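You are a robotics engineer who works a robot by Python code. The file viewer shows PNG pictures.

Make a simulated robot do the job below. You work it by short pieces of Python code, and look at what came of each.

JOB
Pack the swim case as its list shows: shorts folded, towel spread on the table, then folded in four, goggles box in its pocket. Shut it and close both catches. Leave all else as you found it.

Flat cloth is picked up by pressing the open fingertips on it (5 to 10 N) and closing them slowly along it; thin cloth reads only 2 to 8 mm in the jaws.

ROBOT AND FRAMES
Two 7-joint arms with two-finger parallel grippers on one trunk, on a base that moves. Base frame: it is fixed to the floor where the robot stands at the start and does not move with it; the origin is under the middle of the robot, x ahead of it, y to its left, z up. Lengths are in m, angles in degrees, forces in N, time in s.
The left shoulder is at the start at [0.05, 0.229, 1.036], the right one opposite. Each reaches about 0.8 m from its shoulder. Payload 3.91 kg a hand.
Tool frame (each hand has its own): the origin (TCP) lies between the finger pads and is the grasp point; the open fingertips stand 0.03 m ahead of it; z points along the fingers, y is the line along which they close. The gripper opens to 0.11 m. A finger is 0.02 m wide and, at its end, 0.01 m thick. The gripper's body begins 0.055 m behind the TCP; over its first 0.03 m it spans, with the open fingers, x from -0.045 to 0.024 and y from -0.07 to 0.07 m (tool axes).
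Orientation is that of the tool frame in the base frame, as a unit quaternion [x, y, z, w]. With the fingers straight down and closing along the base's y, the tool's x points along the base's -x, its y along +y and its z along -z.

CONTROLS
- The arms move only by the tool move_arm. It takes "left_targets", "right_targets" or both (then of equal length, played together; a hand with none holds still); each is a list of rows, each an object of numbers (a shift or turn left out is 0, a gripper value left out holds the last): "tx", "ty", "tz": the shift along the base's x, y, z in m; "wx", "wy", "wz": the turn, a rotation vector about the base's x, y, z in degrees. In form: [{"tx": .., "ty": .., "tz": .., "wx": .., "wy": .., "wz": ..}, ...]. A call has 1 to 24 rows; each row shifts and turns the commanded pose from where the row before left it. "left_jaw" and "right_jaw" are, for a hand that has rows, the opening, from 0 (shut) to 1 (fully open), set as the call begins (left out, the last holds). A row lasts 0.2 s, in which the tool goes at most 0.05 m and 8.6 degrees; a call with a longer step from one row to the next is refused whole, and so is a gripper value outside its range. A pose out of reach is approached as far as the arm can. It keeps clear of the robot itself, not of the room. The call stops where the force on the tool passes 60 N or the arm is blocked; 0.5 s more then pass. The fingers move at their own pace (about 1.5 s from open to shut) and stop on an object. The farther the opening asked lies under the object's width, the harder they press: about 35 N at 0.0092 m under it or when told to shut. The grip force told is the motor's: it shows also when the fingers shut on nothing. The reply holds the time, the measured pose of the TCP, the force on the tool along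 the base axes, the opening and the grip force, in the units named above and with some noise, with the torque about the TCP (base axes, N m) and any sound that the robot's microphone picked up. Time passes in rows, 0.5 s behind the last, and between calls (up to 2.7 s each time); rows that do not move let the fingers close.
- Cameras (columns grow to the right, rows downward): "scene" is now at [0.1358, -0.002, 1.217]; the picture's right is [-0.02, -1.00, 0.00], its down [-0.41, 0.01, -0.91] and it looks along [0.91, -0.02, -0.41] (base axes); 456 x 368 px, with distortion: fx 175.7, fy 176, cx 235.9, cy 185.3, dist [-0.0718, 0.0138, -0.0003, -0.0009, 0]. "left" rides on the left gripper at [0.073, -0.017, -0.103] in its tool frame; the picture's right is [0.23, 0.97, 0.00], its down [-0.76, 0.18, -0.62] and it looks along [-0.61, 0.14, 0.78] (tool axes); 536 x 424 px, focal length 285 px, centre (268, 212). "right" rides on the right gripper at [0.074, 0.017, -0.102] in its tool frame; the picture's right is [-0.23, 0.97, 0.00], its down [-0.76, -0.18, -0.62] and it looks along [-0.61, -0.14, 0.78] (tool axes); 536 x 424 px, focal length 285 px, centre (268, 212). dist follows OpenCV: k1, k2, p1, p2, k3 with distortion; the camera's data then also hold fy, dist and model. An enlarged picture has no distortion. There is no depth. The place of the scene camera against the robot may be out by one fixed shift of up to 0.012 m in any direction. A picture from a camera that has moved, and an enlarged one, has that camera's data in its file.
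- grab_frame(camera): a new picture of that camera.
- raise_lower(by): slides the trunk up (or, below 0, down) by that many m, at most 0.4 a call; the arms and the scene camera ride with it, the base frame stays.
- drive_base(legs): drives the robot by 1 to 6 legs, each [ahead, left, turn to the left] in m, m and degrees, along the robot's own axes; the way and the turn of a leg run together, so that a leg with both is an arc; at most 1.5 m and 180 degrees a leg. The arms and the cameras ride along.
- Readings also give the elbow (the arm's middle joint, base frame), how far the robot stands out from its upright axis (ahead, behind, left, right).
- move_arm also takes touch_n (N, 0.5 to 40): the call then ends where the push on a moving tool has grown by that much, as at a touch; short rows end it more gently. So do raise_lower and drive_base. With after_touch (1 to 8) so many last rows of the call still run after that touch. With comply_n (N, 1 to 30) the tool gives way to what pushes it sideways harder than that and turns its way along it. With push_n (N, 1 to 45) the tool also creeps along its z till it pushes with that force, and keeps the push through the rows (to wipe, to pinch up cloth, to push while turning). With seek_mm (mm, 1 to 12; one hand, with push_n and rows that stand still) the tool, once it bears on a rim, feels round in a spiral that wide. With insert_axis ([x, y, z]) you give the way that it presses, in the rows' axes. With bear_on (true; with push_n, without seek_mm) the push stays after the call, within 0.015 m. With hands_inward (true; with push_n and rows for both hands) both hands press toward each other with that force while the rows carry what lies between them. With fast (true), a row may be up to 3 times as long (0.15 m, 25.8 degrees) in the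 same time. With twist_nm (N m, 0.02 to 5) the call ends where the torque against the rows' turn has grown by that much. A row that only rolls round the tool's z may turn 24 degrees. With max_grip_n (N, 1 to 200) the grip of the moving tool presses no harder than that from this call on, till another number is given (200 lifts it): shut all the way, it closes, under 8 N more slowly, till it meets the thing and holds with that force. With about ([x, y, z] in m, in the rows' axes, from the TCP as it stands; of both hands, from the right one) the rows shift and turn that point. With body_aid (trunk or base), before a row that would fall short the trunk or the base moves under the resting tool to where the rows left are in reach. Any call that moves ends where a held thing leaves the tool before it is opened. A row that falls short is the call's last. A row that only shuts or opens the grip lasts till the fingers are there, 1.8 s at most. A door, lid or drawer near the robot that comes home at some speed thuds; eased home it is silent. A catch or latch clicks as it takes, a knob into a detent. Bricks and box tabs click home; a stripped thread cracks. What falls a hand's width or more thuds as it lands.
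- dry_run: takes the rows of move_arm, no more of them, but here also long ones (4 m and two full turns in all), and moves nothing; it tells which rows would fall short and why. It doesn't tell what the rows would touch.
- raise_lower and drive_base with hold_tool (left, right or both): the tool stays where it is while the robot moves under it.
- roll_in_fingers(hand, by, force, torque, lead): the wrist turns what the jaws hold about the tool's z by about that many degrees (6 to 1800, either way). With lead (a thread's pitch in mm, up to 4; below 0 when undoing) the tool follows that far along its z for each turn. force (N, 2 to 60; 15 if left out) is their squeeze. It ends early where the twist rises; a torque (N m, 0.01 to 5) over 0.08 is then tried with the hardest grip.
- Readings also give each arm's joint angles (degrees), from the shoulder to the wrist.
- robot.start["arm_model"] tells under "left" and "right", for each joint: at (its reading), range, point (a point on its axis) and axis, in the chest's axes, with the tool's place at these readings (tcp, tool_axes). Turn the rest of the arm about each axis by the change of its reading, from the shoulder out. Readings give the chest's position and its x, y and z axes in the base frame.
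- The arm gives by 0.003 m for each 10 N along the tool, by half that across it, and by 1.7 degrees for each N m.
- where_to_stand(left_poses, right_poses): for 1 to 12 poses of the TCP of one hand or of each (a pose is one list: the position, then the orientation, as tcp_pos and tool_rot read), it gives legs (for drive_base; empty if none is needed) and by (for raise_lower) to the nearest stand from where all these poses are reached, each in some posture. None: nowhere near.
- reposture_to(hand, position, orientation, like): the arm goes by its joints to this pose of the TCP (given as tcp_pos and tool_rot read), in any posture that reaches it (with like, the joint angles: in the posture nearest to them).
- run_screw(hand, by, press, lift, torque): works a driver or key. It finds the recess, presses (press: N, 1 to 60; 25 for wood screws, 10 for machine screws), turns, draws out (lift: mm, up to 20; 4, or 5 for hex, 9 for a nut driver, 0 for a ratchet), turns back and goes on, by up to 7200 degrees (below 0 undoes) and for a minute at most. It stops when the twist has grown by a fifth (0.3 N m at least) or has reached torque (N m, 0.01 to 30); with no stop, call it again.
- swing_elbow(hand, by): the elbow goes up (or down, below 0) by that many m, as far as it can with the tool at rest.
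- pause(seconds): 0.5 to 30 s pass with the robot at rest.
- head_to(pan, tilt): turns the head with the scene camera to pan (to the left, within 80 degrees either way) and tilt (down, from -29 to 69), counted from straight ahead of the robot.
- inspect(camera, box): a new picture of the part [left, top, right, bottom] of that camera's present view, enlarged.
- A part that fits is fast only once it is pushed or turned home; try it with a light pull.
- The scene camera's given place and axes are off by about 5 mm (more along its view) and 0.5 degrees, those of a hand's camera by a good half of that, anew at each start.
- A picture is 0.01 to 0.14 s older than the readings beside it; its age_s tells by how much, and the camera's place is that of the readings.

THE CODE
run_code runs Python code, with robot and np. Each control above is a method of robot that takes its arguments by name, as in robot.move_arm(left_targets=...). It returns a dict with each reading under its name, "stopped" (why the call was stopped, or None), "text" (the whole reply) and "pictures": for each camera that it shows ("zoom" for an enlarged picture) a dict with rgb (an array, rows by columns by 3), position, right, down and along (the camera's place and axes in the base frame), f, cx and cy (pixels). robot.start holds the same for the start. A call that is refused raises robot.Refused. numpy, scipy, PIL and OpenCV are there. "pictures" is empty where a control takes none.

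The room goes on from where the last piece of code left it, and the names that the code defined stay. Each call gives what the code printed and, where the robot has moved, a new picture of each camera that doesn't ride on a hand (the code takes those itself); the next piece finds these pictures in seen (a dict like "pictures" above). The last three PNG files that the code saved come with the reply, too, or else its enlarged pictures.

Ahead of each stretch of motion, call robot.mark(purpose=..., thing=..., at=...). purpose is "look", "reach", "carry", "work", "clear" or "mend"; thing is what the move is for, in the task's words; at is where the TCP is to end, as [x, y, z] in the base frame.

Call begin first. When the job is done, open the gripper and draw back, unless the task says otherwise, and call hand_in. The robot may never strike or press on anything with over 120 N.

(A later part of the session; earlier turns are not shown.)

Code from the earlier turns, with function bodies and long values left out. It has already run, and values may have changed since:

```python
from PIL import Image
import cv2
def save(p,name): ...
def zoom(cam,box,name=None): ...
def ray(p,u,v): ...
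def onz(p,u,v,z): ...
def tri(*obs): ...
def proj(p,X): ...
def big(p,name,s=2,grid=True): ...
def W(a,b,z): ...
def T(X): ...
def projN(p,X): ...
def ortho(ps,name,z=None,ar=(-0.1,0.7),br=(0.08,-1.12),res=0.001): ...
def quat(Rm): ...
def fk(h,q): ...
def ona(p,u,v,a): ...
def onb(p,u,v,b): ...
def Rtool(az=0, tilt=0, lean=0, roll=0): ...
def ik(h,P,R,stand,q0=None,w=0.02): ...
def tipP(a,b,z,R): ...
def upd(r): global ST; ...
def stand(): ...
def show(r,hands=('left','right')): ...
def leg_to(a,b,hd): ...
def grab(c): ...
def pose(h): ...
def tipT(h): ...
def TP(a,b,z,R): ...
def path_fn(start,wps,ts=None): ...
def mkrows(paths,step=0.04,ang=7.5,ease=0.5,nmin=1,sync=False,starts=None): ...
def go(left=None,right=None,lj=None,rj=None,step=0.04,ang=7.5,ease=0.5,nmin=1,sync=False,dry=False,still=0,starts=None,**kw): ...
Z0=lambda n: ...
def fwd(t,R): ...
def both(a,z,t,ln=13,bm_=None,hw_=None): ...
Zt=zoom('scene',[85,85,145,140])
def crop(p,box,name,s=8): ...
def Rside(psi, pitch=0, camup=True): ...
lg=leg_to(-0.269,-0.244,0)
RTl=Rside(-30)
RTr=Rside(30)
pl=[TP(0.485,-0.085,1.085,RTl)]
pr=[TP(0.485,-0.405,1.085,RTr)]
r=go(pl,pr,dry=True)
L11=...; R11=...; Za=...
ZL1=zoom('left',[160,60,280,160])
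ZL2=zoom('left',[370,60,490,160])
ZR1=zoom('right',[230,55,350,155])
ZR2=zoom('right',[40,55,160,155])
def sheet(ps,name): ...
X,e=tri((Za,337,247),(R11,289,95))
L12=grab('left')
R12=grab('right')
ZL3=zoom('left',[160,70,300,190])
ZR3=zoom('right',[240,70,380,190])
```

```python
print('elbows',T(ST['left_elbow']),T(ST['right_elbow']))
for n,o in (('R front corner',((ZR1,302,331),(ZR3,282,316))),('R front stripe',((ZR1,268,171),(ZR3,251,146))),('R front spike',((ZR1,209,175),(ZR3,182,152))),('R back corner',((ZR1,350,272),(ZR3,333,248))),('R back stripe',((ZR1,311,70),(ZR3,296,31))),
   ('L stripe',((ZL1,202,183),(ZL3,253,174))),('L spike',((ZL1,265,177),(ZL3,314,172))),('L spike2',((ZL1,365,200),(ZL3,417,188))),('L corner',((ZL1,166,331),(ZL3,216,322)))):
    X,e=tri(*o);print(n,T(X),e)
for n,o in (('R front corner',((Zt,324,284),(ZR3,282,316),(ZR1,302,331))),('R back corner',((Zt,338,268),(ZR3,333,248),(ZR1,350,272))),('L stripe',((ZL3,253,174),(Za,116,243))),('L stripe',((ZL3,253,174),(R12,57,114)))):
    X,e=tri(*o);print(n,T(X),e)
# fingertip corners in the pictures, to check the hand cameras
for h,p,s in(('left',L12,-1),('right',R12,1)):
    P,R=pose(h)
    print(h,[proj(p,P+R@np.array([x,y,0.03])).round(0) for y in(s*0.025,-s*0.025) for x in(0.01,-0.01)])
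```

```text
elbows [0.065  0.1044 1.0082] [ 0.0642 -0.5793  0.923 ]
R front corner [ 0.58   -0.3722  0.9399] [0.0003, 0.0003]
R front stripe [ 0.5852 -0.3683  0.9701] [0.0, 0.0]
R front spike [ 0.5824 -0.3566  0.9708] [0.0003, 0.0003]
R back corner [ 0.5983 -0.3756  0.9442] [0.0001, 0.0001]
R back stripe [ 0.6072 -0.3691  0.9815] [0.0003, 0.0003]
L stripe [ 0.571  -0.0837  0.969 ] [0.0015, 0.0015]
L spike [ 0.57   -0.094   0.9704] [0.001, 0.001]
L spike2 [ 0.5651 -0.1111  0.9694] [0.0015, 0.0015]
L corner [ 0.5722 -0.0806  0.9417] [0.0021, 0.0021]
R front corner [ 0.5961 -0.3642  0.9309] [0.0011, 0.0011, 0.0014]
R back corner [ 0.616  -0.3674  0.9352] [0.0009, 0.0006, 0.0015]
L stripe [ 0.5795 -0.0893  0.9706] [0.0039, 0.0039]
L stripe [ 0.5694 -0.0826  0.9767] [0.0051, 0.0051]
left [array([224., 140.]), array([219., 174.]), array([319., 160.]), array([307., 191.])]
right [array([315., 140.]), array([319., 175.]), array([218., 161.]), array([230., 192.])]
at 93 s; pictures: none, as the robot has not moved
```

```python
RTr=Rside(28)
pl=[TP(0.5685,-0.092,0.959,RTl),TP(0.5685,-0.117,0.959,RTl),TP(0.5815,-0.120,0.959,RTl)]
pr=[TP(0.578,-0.359,0.960,RTr),TP(0.578,-0.334,0.960,RTr),TP(0.590,-0.331,0.960,RTr)]
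r=go(pl,pr,dry=True,sync=True,step=0.012)
if 'every row' in r['text']:
    go(pl[:2],pr[:2],sync=[0,0.55,1],step=0.009,ease=0.3)
    print('elbows',T(ST['left_elbow']),T(ST['right_elbow']))
    big(grab('left'),'a.png');big(grab('right'),'b.png')
```

```text
dry 12 right hand would fall short: row 11 (row 11: the arm is stretched; short by 0.005 m and 0.0 degrees; no clear posture reaches the last pose from here; it does with the base 0.1 m ahead and 0.0 to the left; with body_aid the robot looks for a place from which the rows are in reach)
at 93 s; pictures: scene
```

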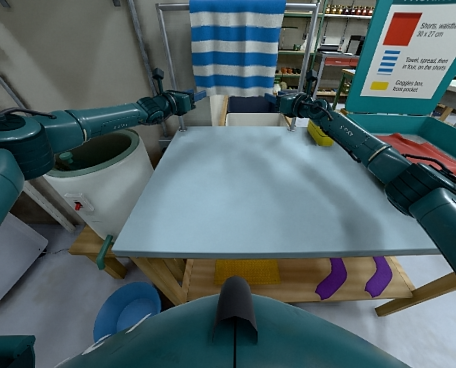

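```python
RTr2=Rside(23)
pr=[TP(0.578,-0.359,0.960,RTr),TP(0.5785,-0.335,0.960,Rside(26)),TP(0.589,-0.333,0.961,RTr2)]
r=go(pl,pr,dry=True,sync=True,step=0.012)
if 'every row' in r['text']:
    go(pl[:2],pr[:2],sync=[0,0.55,1],step=0.009,ease=0.3)
    print('elbows',T(ST['left_elbow']),T(ST['right_elbow']))
    big(grab('left'),'a.png');big(grab('right'),'b.png')
```

```text
dry 12 every row is in reach
t 95.6 stopped None stand (np.float64(-0.2688), np.float64(-0.241), np.float64(0.2), 0.9807)
  left tcp [ 0.5421 -0.1015  0.9578] tip [ 0.5681 -0.1164  0.9578] z [ 0.87 -0.5   0.  ] F [-0.2  2.   0.9] w 0.05 gf 0.0 q [95.6, 13.2, -121.5, 30.4, -121.2, -19.4, 59.1]
  right tcp [ 0.5523 -0.3482  0.96  ] tip [ 0.5793 -0.3352  0.96  ] z [0.9  0.44 0.  ] F [0.2 0.4 0.7] w 0.0504 gf 0.1 q [79.6, 6.1, -49.0, 26.2, -69.2, 13.7, -60.5]
  > left joints allow a turn about the tool's z of: [250.0, -120.0]
  > right joints allow a turn about the tool's z of: [290.0, -110.0]
elbows [0.0842 0.0429 0.9998] [ 0.0864 -0.487   0.938 ]
at 96 s; pictures: scene, a.png, b.png
```

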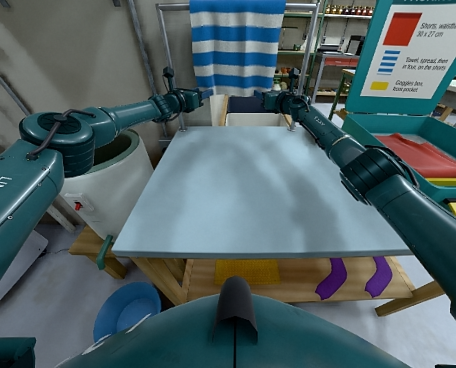

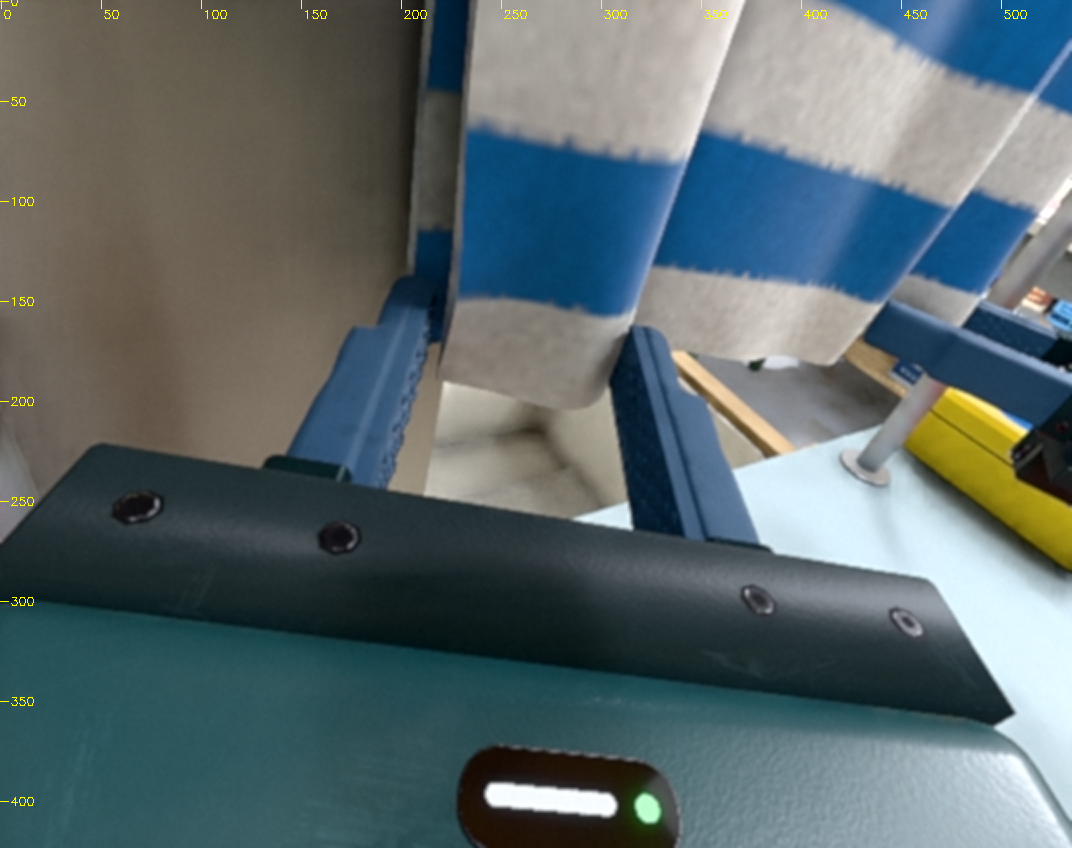

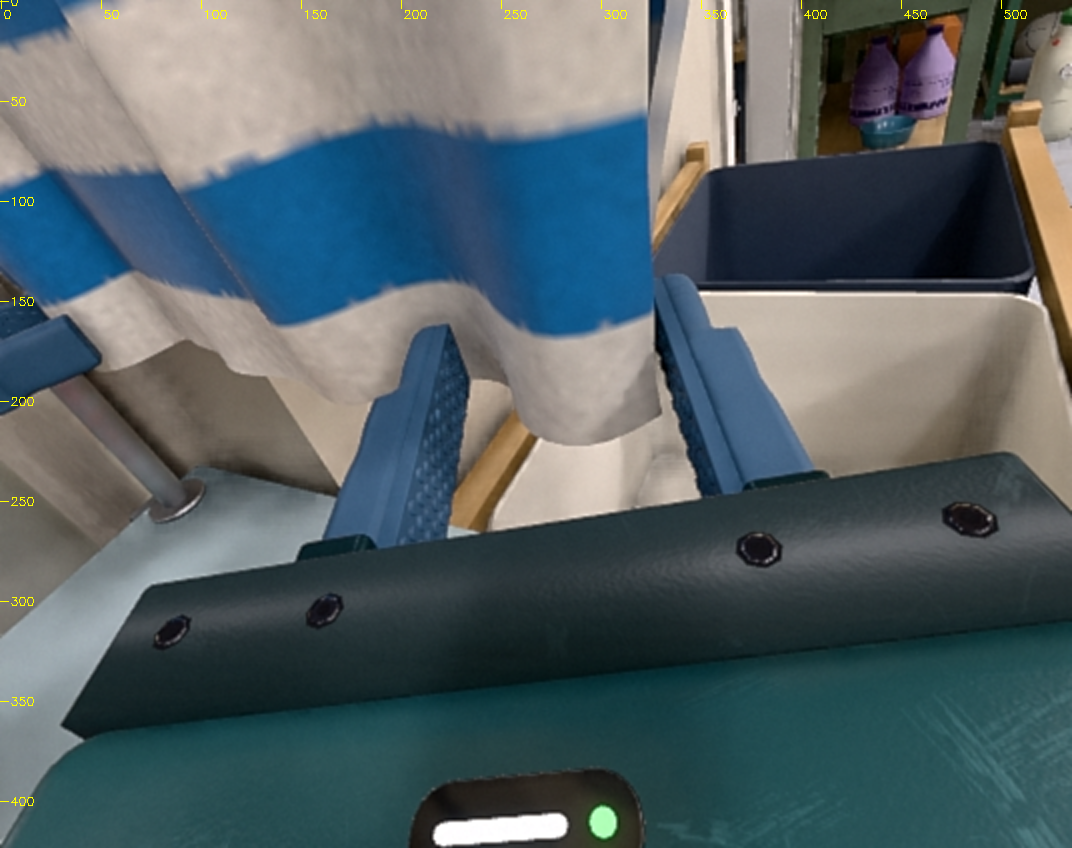

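```python
R13=grab('right');L13=grab('left')
Za=zoom('right',[270,90,390,230]);big(Za,'a.png')
Zb=zoom('scene',[245,50,305,110]);big(Zb,'b.png')
Zc=zoom('left',[400,110,520,200]);big(Zc,'c.png')
```

```text
at 96 s; pictures: a.png, b.png, c.png
```

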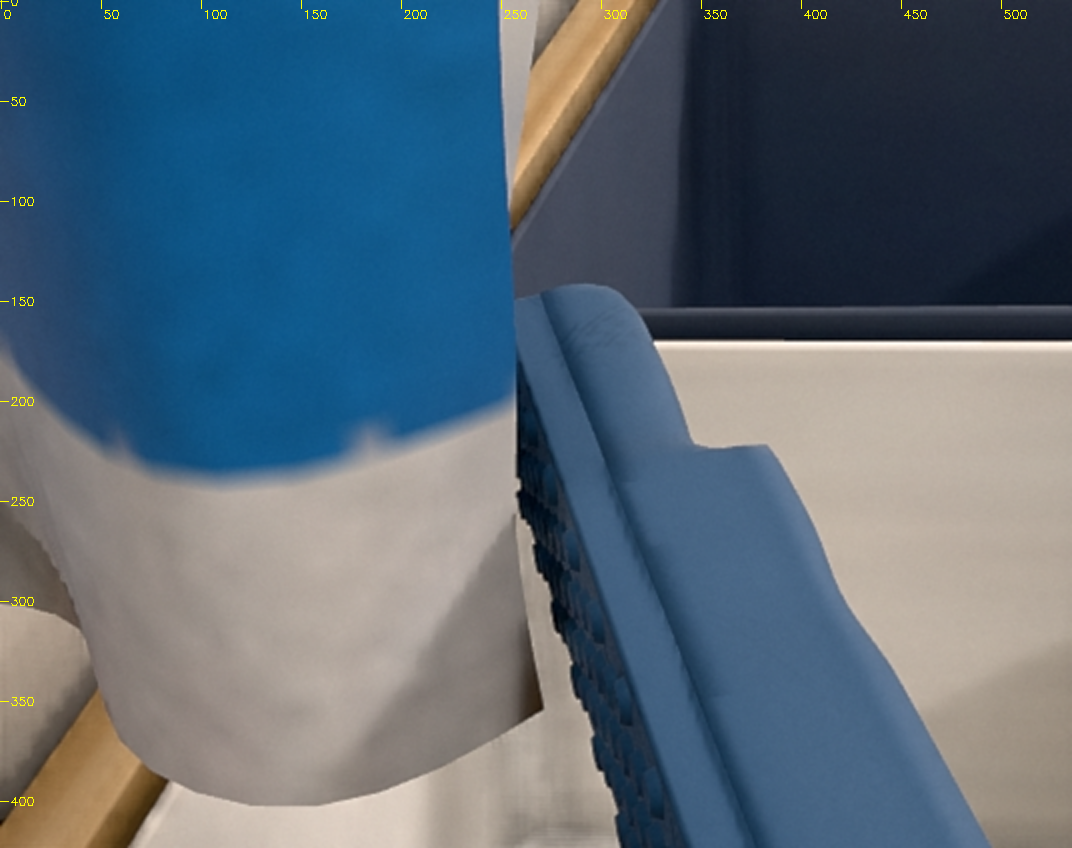

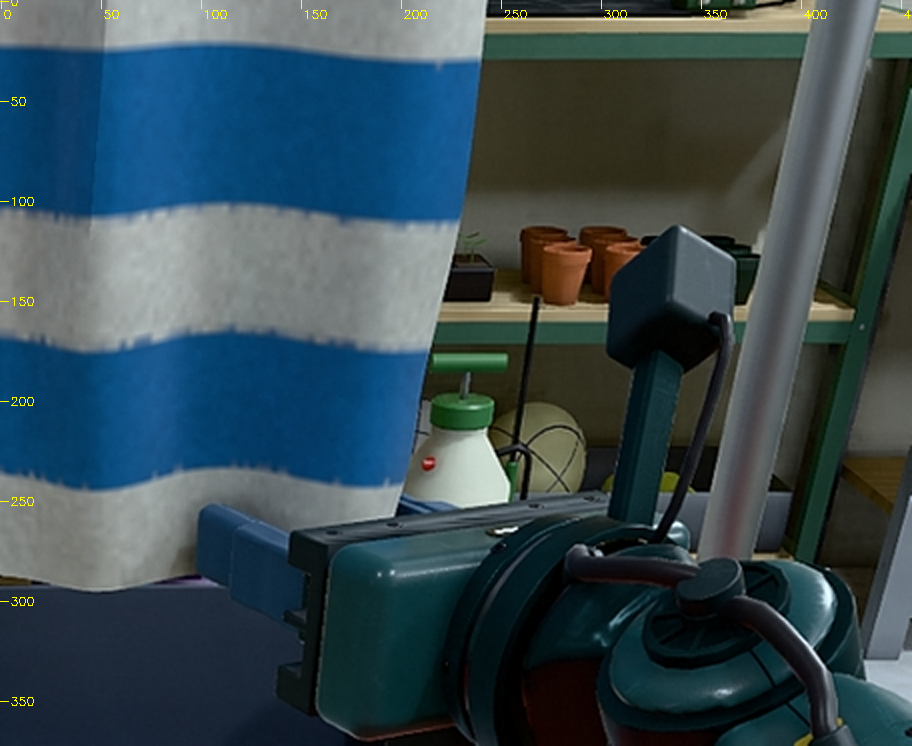

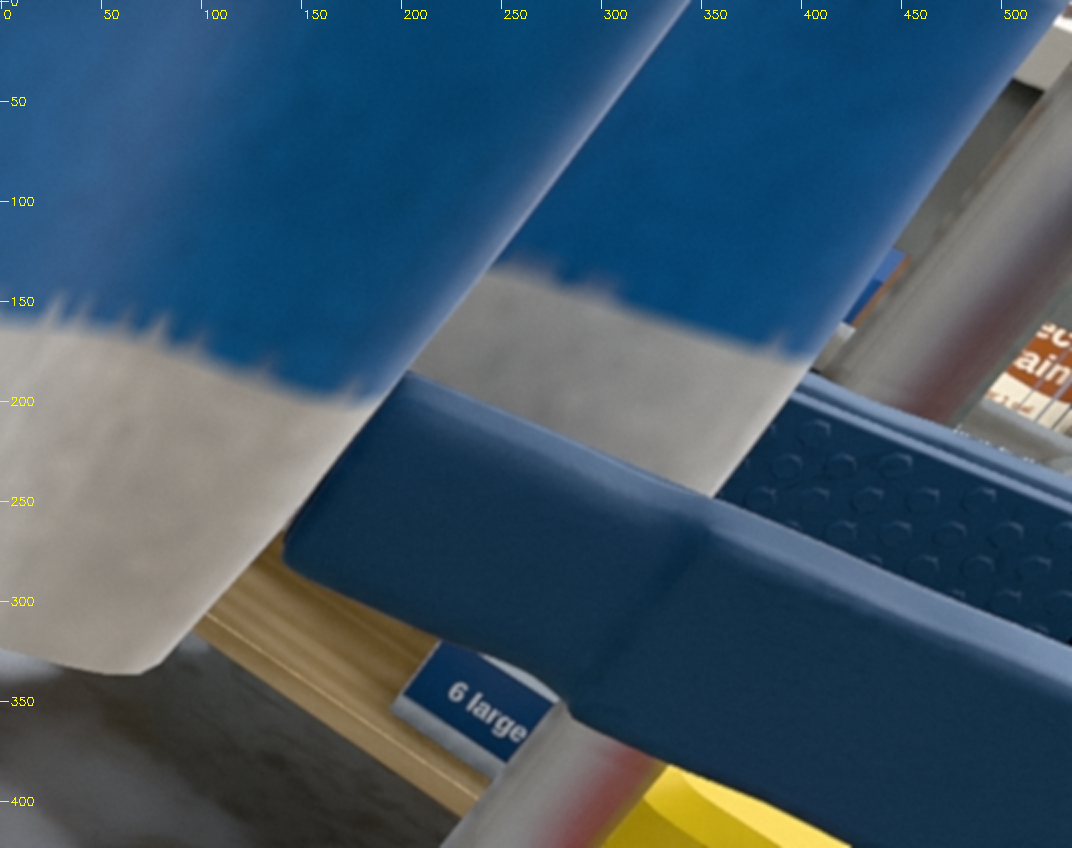

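```python
robot.mark(purpose='mend',thing='towel, free the back flap from the fingertip',at=list(tipP(0.572,-0.334,0.96,Rside(28))))
go(None,[TP(0.572,-0.334,0.960,Rside(28))],step=0.004,still=1)
big(grab('right'),'b.png');Za=zoom('right',[270,90,390,230]);big(Za,'a.png')
```

```text
t 97.0 stopped None stand (np.float64(-0.2688), np.float64(-0.241), np.float64(0.2), 0.9807)
  right tcp [ 0.5454 -0.3481  0.9602] tip [ 0.5718 -0.334   0.9601] z [ 0.88  0.47 -0.  ] F [0.  0.6 0.7] w 0.0504 gf 0.1 q [78.6, 8.3, -49.9, 29.9, -69.3, 15.3, -59.1]
  > right joints allow a turn about the tool's z of: [300.0, -110.0]
at 97 s; pictures: scene, b.png, a.png
```

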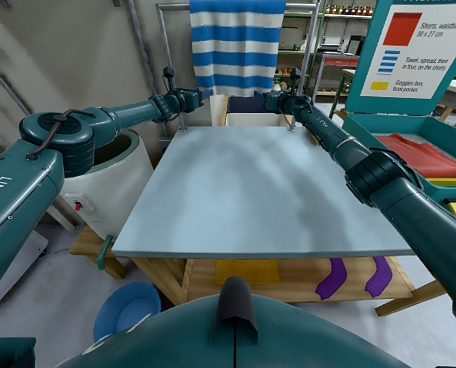

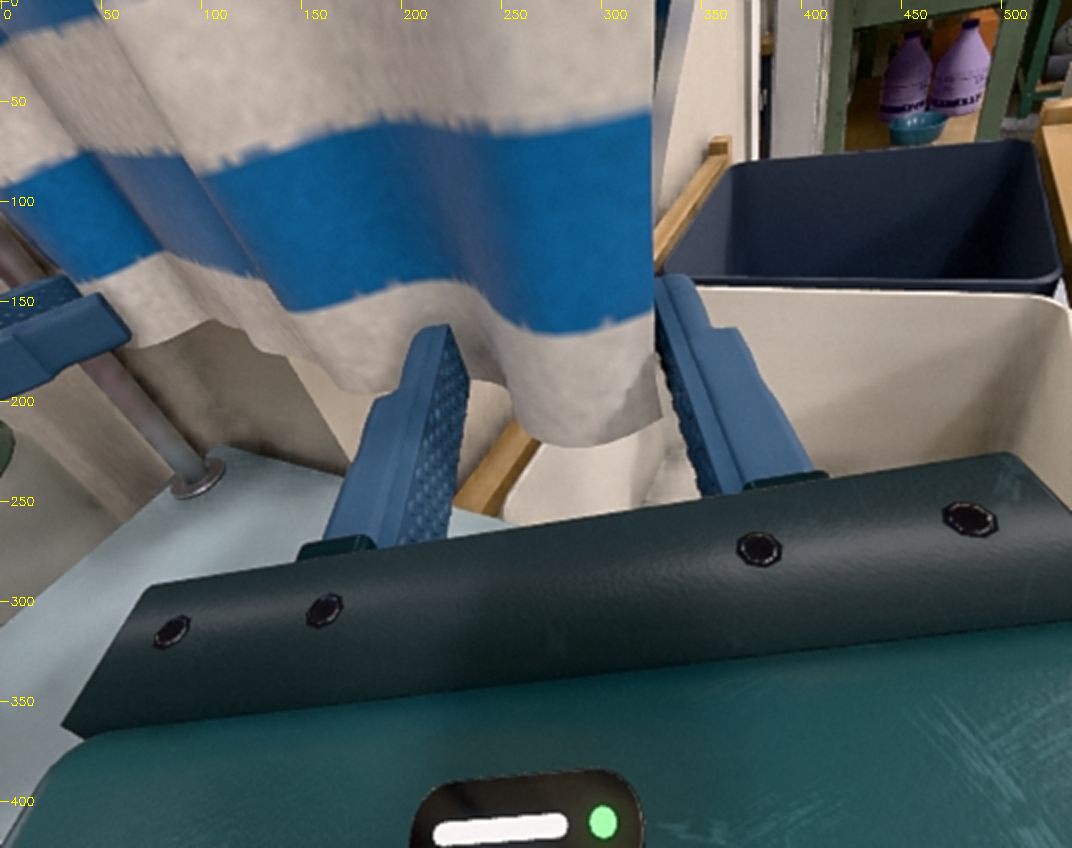

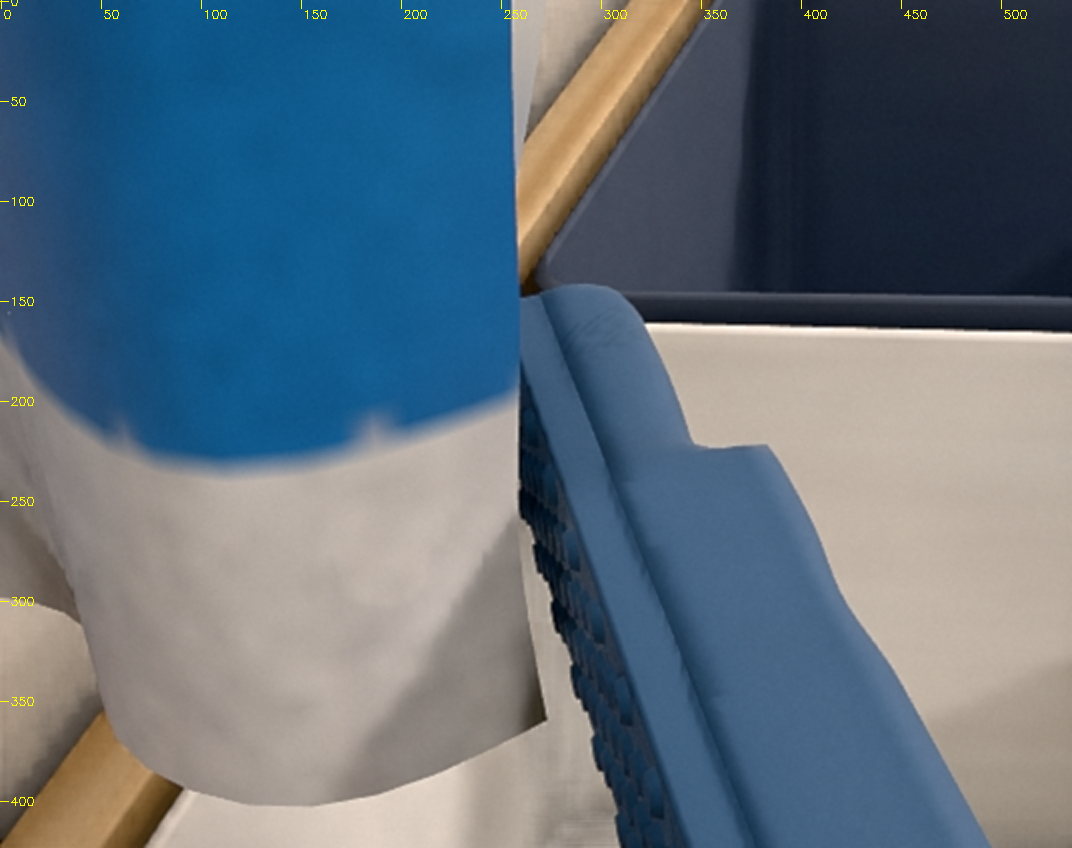

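```python
go([TP(0.580,-0.120,0.959,RTl)],[TP(0.568,-0.358,0.960,Rside(28))],step=0.008,ease=0.3)
big(grab('left'),'c.png')
robot.mark(purpose='reach',thing='towel, left front corner',at=list(pose('left')[0]))
show(robot.move_arm(left_targets=Z0(5),left_jaw=0,max_grip_n=40),['left'])
robot.mark(purpose='work',thing='towel, draw the front flap forward',at=list(tipP(0.50,-0.108,0.972,RTl)))
go([TP(0.50,-0.108,0.972,RTl)],None,step=0.02,still=3)
big(grab('left'),'a.png');R14=grab('right');big(R14,'b.png')
```

```text
t 98.8 stopped None stand (np.float64(-0.2688), np.float64(-0.241), np.float64(0.2), 0.9807)
  left tcp [ 0.5537 -0.1057  0.9593] tip [ 0.5797 -0.1206  0.9594] z [ 0.87 -0.5   0.  ] F [0.3 1.8 0.9] w 0.05 gf 0.1 q [91.7, 4.3, -131.3, 11.6, -126.6, -26.3, 76.0]
  right tcp [ 0.5416 -0.3725  0.9595] tip [ 0.5681 -0.3584  0.9594] z [ 0.88  0.47 -0.  ] F [0.1 0.8 0.7] w 0.0504 gf 0.0 q [77.5, 12.5, -50.9, 34.2, -69.6, 16.1, -56.8]
  > left joints allow a turn about the tool's z of: [250.0, -100.0]
  > right joints allow a turn about the tool's z of: [300.0, -120.0]
t 101.1 stopped None stand (np.float64(-0.2688), np.float64(-0.241), np.float64(0.2), 0.9807)
  left tcp [ 0.5535 -0.1056  0.9593] tip [ 0.5795 -0.1206  0.9594] z [ 0.87 -0.5   0.  ] F [0.3 1.7 1. ] w 0.0059 gf 23.3 q [91.7, 4.3, -131.3, 11.7, -126.6, -26.4, 76.0]
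  > left joints allow a turn about the tool's z of: [250.0, -100.0]
t 103.0 stopped None stand (np.float64(-0.2688), np.float64(-0.241), np.float64(0.2), 0.9807)
  left tcp [ 0.4744 -0.0925  0.9715] tip [ 0.5004 -0.1075  0.9715] z [ 0.87 -0.5  -0.  ] F [0.4 2.  1. ] w 0.0059 gf 22.4 q [82.0, 33.5, -76.9, 66.7, -119.1, 5.6, 19.2]
  > left joints allow a turn about the tool's z of: [240.0, -240.0]
at 103 s; pictures: scene, c.png, a.png, b.png
```

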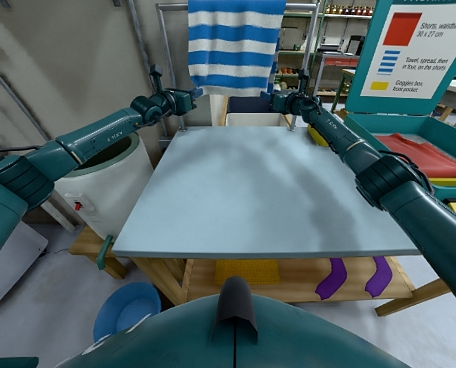

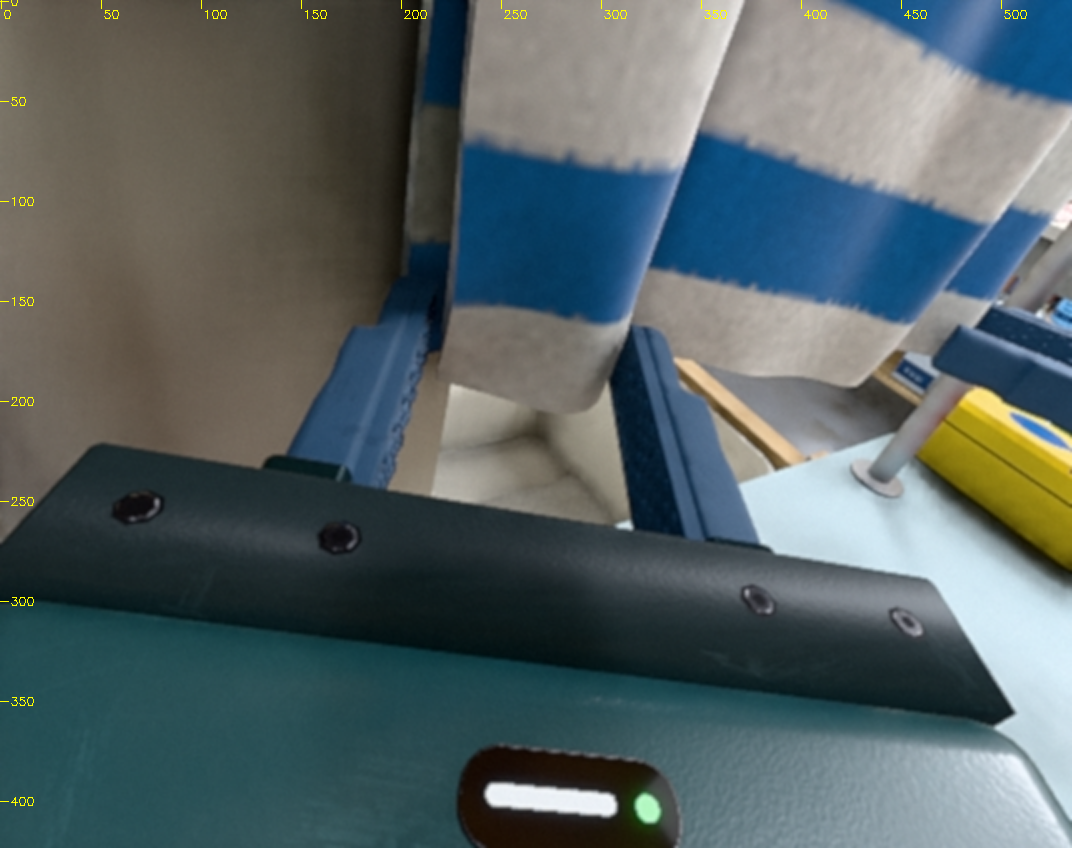

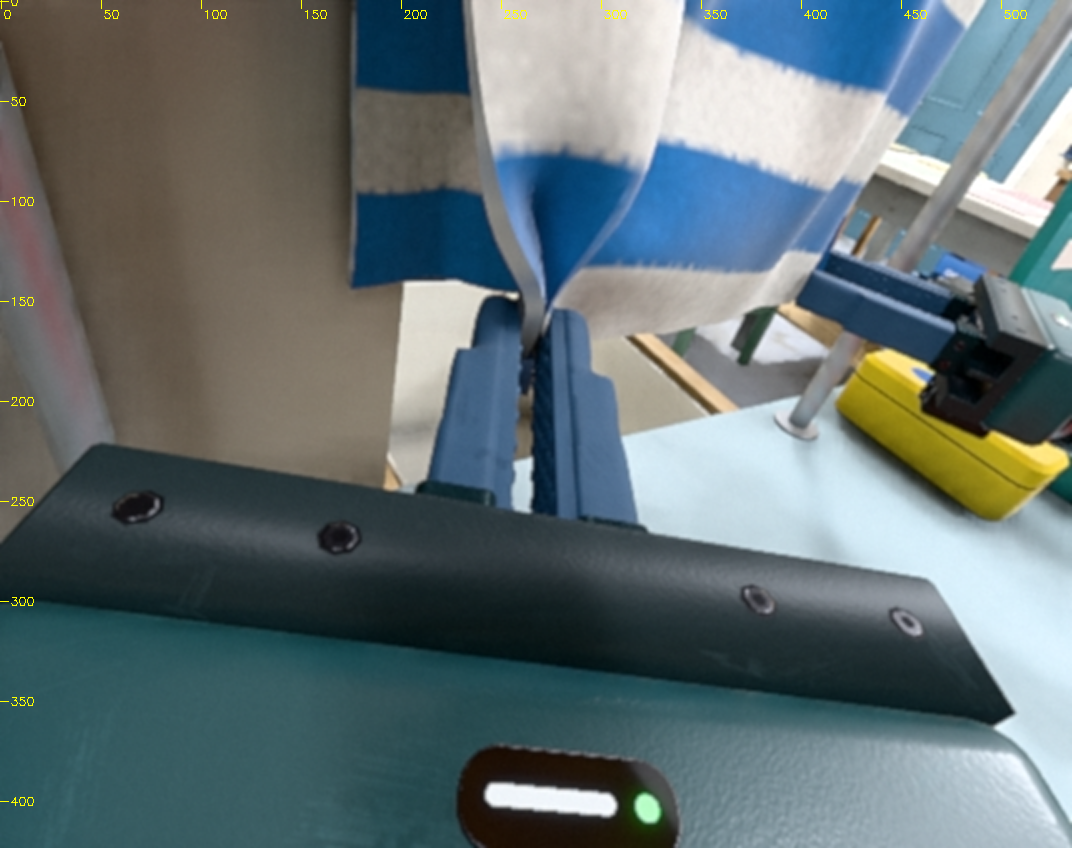

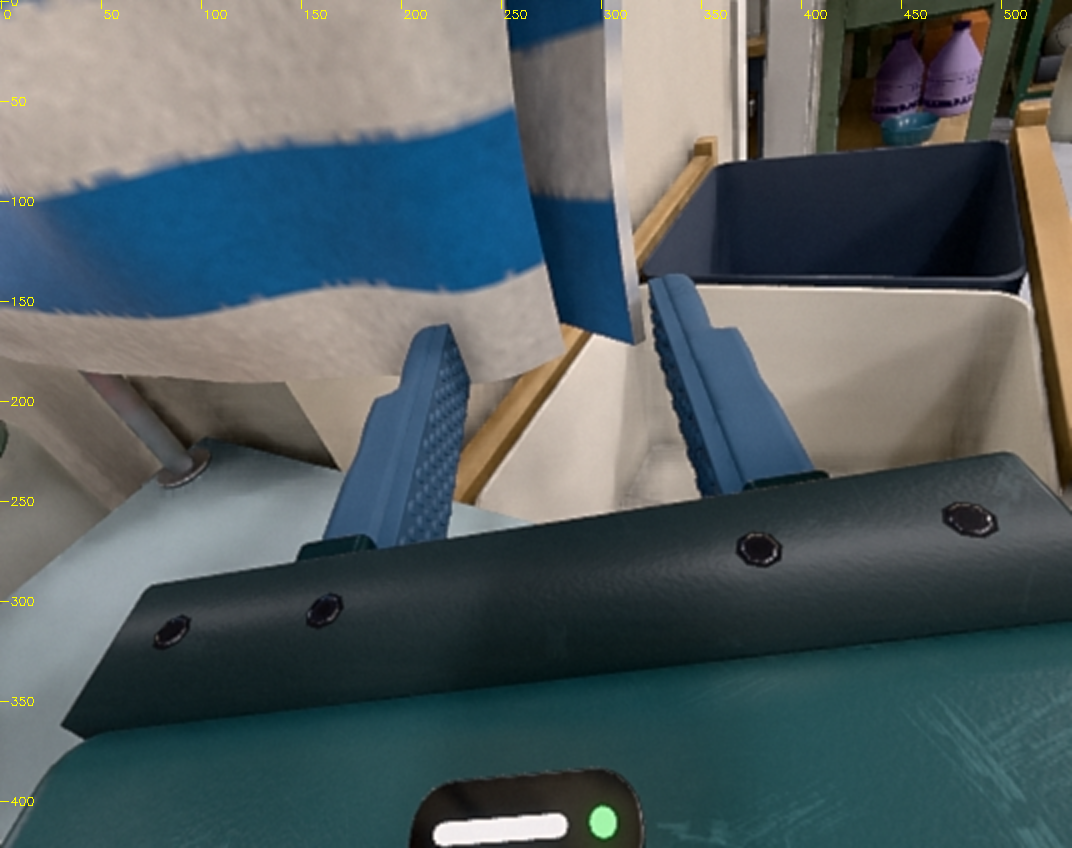

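```python
def fixcam(p,h):
    q=dict(p);q['position']=np.array(p['position'])+np.array(p['right'])*(-0.0037 if h=='right' else 0.0015);return q
def intool(h,X):
    P,R=pose(h);return R.T@(np.array(X)-P)-np.array([0,0,0.03])
p=fixcam(R14,'right')
for n,uv,zs in(('front stripe',(272,131),(0.968,0.972,0.976)),('front corner',(281,179),(0.938,0.942,0.946)),('back corner',(316,171),(0.94,0.944,0.948))):
    for z in zs:
        X=onz(p,*uv,z);print(n,z,T(X),intool('right',X))
Zb=zoom('scene',[245,50,305,110]);big(Zb,'b.png');Zc=zoom('left',[370,90,470,180]);big(Zc,'c.png')
```

```text
front stripe 0.968 [ 0.5935 -0.3445  0.968 ] [ 0.0085 -0.0002  0.0288]
front stripe 0.972 [ 0.5853 -0.3498  0.972 ] [0.0124 0.0006 0.0191]
front stripe 0.976 [ 0.577  -0.3551  0.976 ] [0.0164 0.0014 0.0093]
front corner 0.938 [ 0.588  -0.3465  0.938 ] [-0.0215 -0.0012  0.0231]
front corner 0.942 [ 0.5826 -0.35    0.942 ] [-0.0176 -0.0006  0.0167]
front corner 0.946 [ 0.5772 -0.3536  0.946 ] [-0.0136  0.      0.0102]
back corner 0.94 [ 0.5968 -0.3671  0.94  ] [-0.0196  0.0211  0.0212]
back corner 0.944 [ 0.5909 -0.3698  0.944 ] [-0.0156  0.0208  0.0147]
back corner 0.948 [ 0.585  -0.3725  0.948 ] [-0.0117  0.0204  0.0082]
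at 103 s; pictures: b.png, c.png
```

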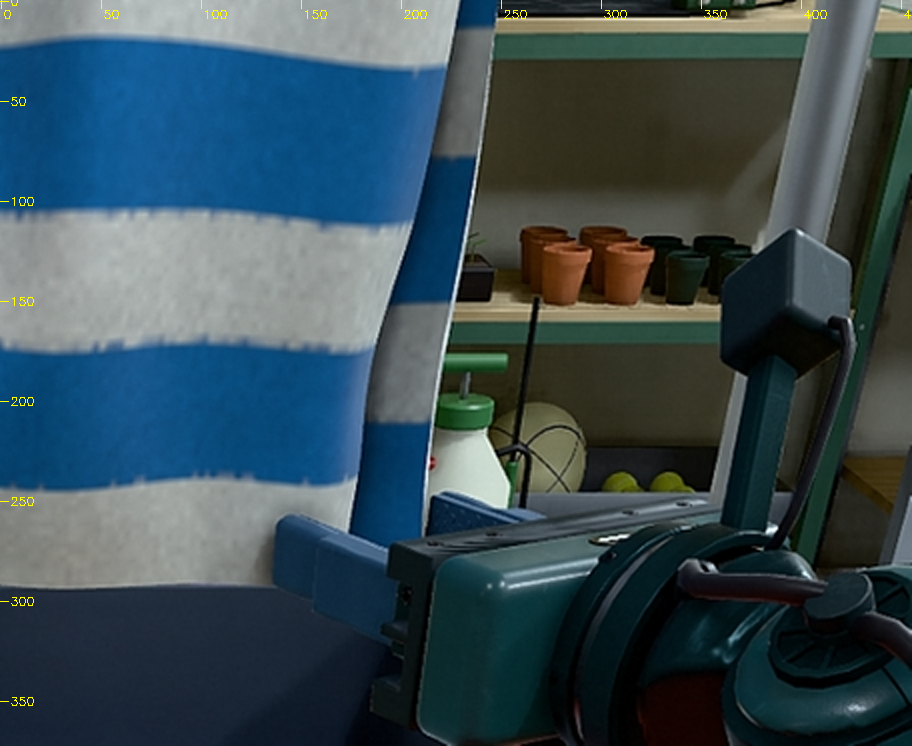

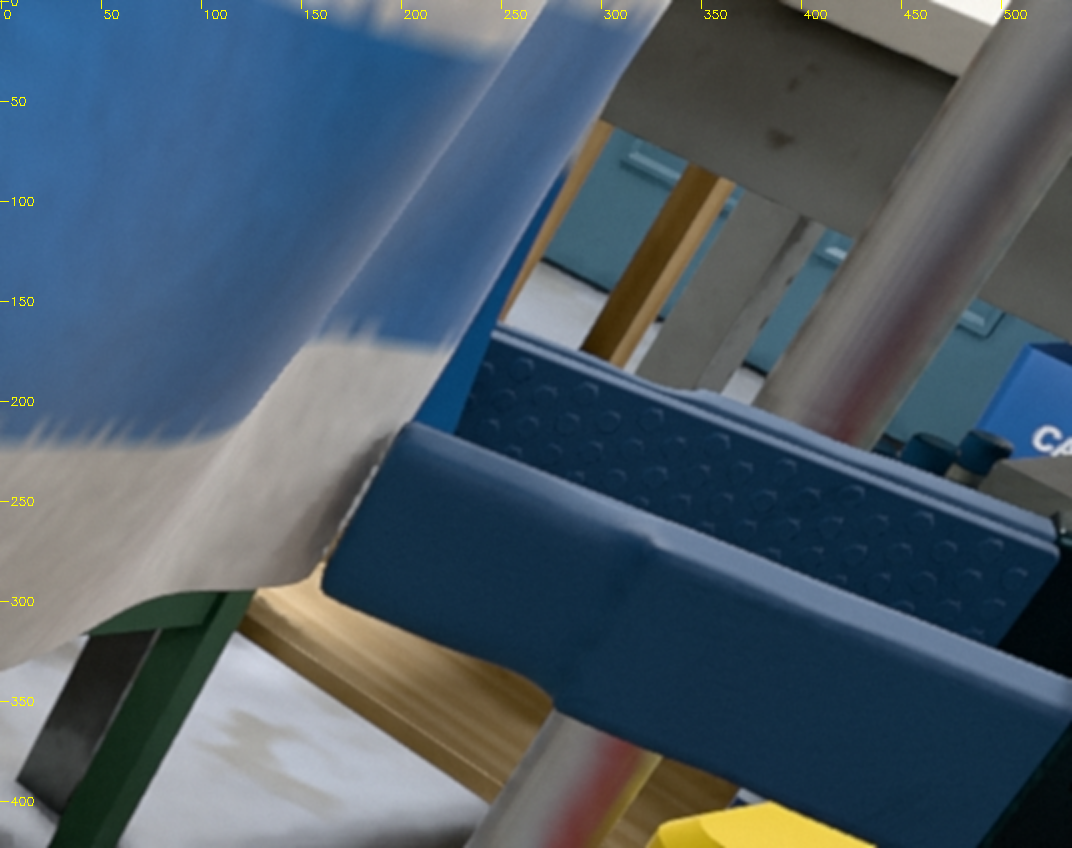

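```python
for uv in ((281,179),(260,188),(237,191),(195,188),(150,190),(100,190),(50,187),(0,180)):
    X=onz(p,*uv,0.943);print('hem',uv,T(X),intool('right',X))
for uv in ((272,131),(245,143),(220,146),(180,142),(130,149),(80,159),(0,155)):
    X=onz(p,*uv,0.973);print('stripe',uv,T(X),intool('right',X))
X,e=tri((p,272,131),(Zb,179,239));print(T(X),e,intool('right',X))
X,e=tri((p,305,99),(Zb,214,211));print('back stripe',T(X),e,intool('right',X))
```

```text
hem (281, 179) [ 0.5812 -0.3509  0.943 ] [-0.0166 -0.0004  0.0151]
hem (260, 188) [ 0.5704 -0.342   0.943 ] [-0.0165 -0.0134  0.0097]
hem (237, 191) [ 0.565  -0.3286  0.943 ] [-0.0165 -0.0278  0.0113]
hem (195, 188) [ 0.5627 -0.2958  0.943 ] [-0.0163 -0.0577  0.0246]
hem (150, 190) [ 0.5543 -0.2599  0.943 ] [-0.0162 -0.0934  0.0341]
hem (100, 190) [ 0.5459 -0.2106  0.943 ] [-0.016  -0.1408  0.0498]
hem (50, 187) [ 0.539  -0.1446  0.943 ] [-0.0157 -0.2024  0.0749]
hem (0, 180) [ 0.5352 -0.0456  0.943 ] [-0.0153 -0.2915  0.1181]
stripe (272, 131) [ 0.5832 -0.3511  0.973 ] [0.0134 0.0008 0.0166]
stripe (245, 143) [ 0.5693 -0.3418  0.973 ] [ 0.0135 -0.0139  0.0087]
stripe (220, 146) [ 0.5654 -0.3277  0.973 ] [ 0.0135 -0.0283  0.0119]
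stripe (180, 142) [ 0.5687 -0.2939  0.973 ] [ 0.0137 -0.0565  0.0308]
stripe (130, 149) [ 0.558 -0.258  0.973] [ 0.0138 -0.0933  0.0382]
stripe (80, 159) [ 0.5423 -0.2229  0.973 ] [ 0.014  -0.1316  0.0408]
stripe (0, 155) [ 0.5379 -0.0987  0.973 ] [ 0.0145 -0.2433  0.0953]
[ 0.5756 -0.3565  0.9732] [0.0033, 0.0033] [0.0136 0.0019 0.0074]
back stripe [ 0.5753 -0.3771  0.9889] [0.003, 0.003] [ 0.0292  0.0201 -0.0026]
at 103 s; pictures: none, as the robot has not moved
```

```python
robot.mark(purpose='reach',thing='towel, right front corner',at=list(tipP(0.584,-0.324,0.96,Rside(26))))
pr=[TP(0.556,-0.340,0.960,Rside(28)),TP(0.5845,-0.3245,0.960,Rside(26))]
r=go(None,pr,dry=True,step=0.01)
if 'every row' in r['text']:
    go(None,pr,rj=0.06,step=0.01,ease=0.3,still=1)
    R15=grab('right');big(R15,'b.png');Zc=zoom('left',[350,90,450,180]);big(Zc,'c.png')
```

```text
dry 7 every row is in reach
t 105.3 stopped None stand (np.float64(-0.2688), np.float64(-0.241), np.float64(0.2), 0.9807)
  right tcp [ 0.5572 -0.3368  0.9602] tip [ 0.5841 -0.3236  0.9605] z [0.9  0.44 0.01] F [-0.1  0.6  0.6] w 0.0595 gf 0.2 q [81.6, 0.5, -39.0, 16.5, -65.1, 16.5, -75.3]
  > right joints allow a turn about the tool's z of: [260.0, -100.0]
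at 106 s; pictures: scene, b.png, c.png
```

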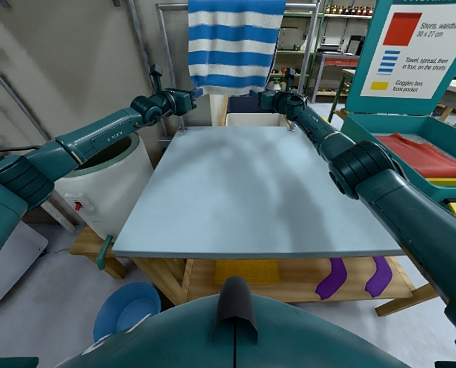

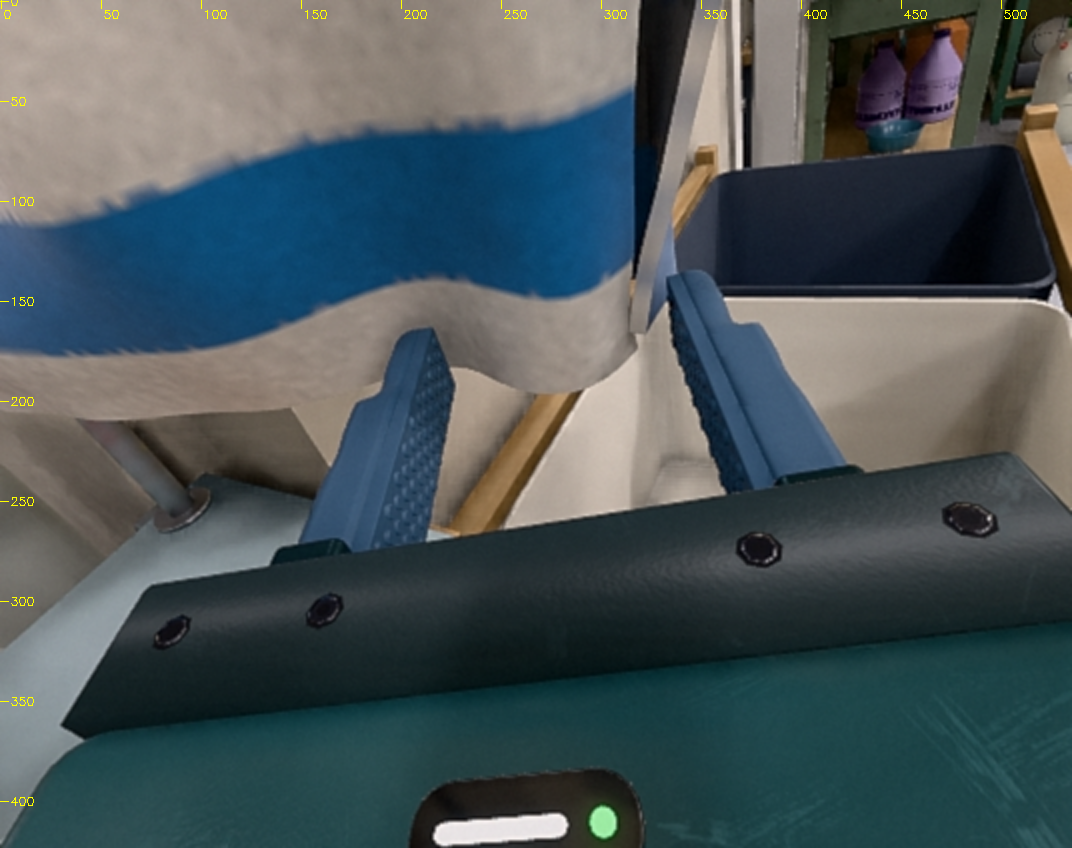

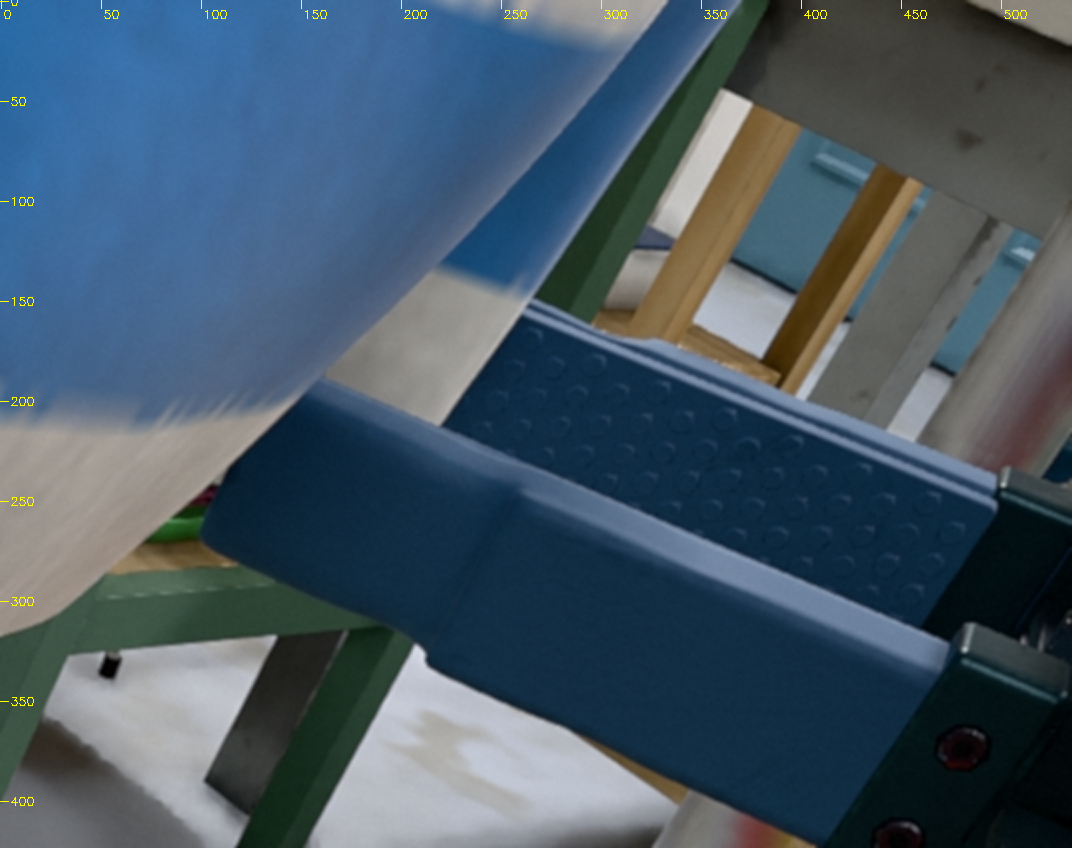

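```python
p=fixcam(R15,'right')
for uv in ((316,133),(295,143),(272,149),(245,143),(220,138),(180,147)):
    X=onz(p,*uv,0.973);print('stripe',uv,T(X),intool('right',X))
for uv in ((318,174),(298,190),(275,197),(250,191),(228,184)):
    X=onz(p,*uv,0.943);print('hem',uv,T(X),intool('right',X))
X=onz(p,320,166,0.945);print('back corner',T(X),intool('right',X))
Za=zoom('right',[230,80,380,220]);big(Za,'a.png');Zb=zoom('scene',[240,50,300,110]);big(Zb,'b.png')
```

```text
stripe (316, 133) [ 0.5973 -0.3427  0.973 ] [0.0126 0.023  0.0036]
stripe (295, 143) [ 0.587  -0.3355  0.973 ] [ 0.0126  0.0119 -0.0025]
stripe (272, 149) [ 0.581  -0.3257  0.973 ] [ 0.0126  0.0004 -0.0036]
stripe (245, 143) [ 0.5875 -0.3062  0.973 ] [ 0.0124 -0.0142  0.0108]
stripe (220, 138) [ 0.5939 -0.2849  0.973 ] [ 0.0122 -0.0305  0.0259]
stripe (180, 147) [ 0.5831 -0.262   0.973 ] [ 0.0122 -0.0558  0.0263]
hem (318, 174) [ 0.606 -0.337  0.943] [-0.0175  0.0217  0.0136]
hem (298, 190) [ 0.5891 -0.3308  0.943 ] [-0.0174  0.0087  0.0012]
hem (275, 197) [ 0.5811 -0.32    0.943 ] [-0.0175 -0.0046 -0.0013]
hem (250, 191) [ 0.5845 -0.3014  0.943 ] [-0.0176 -0.0197  0.01  ]
hem (228, 184) [ 0.5898 -0.2817  0.943 ] [-0.0178 -0.0351  0.0234]
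back corner [ 0.6116 -0.3366  0.945 ] [-0.0155  0.0238  0.0189]
at 106 s; pictures: a.png, b.png
```

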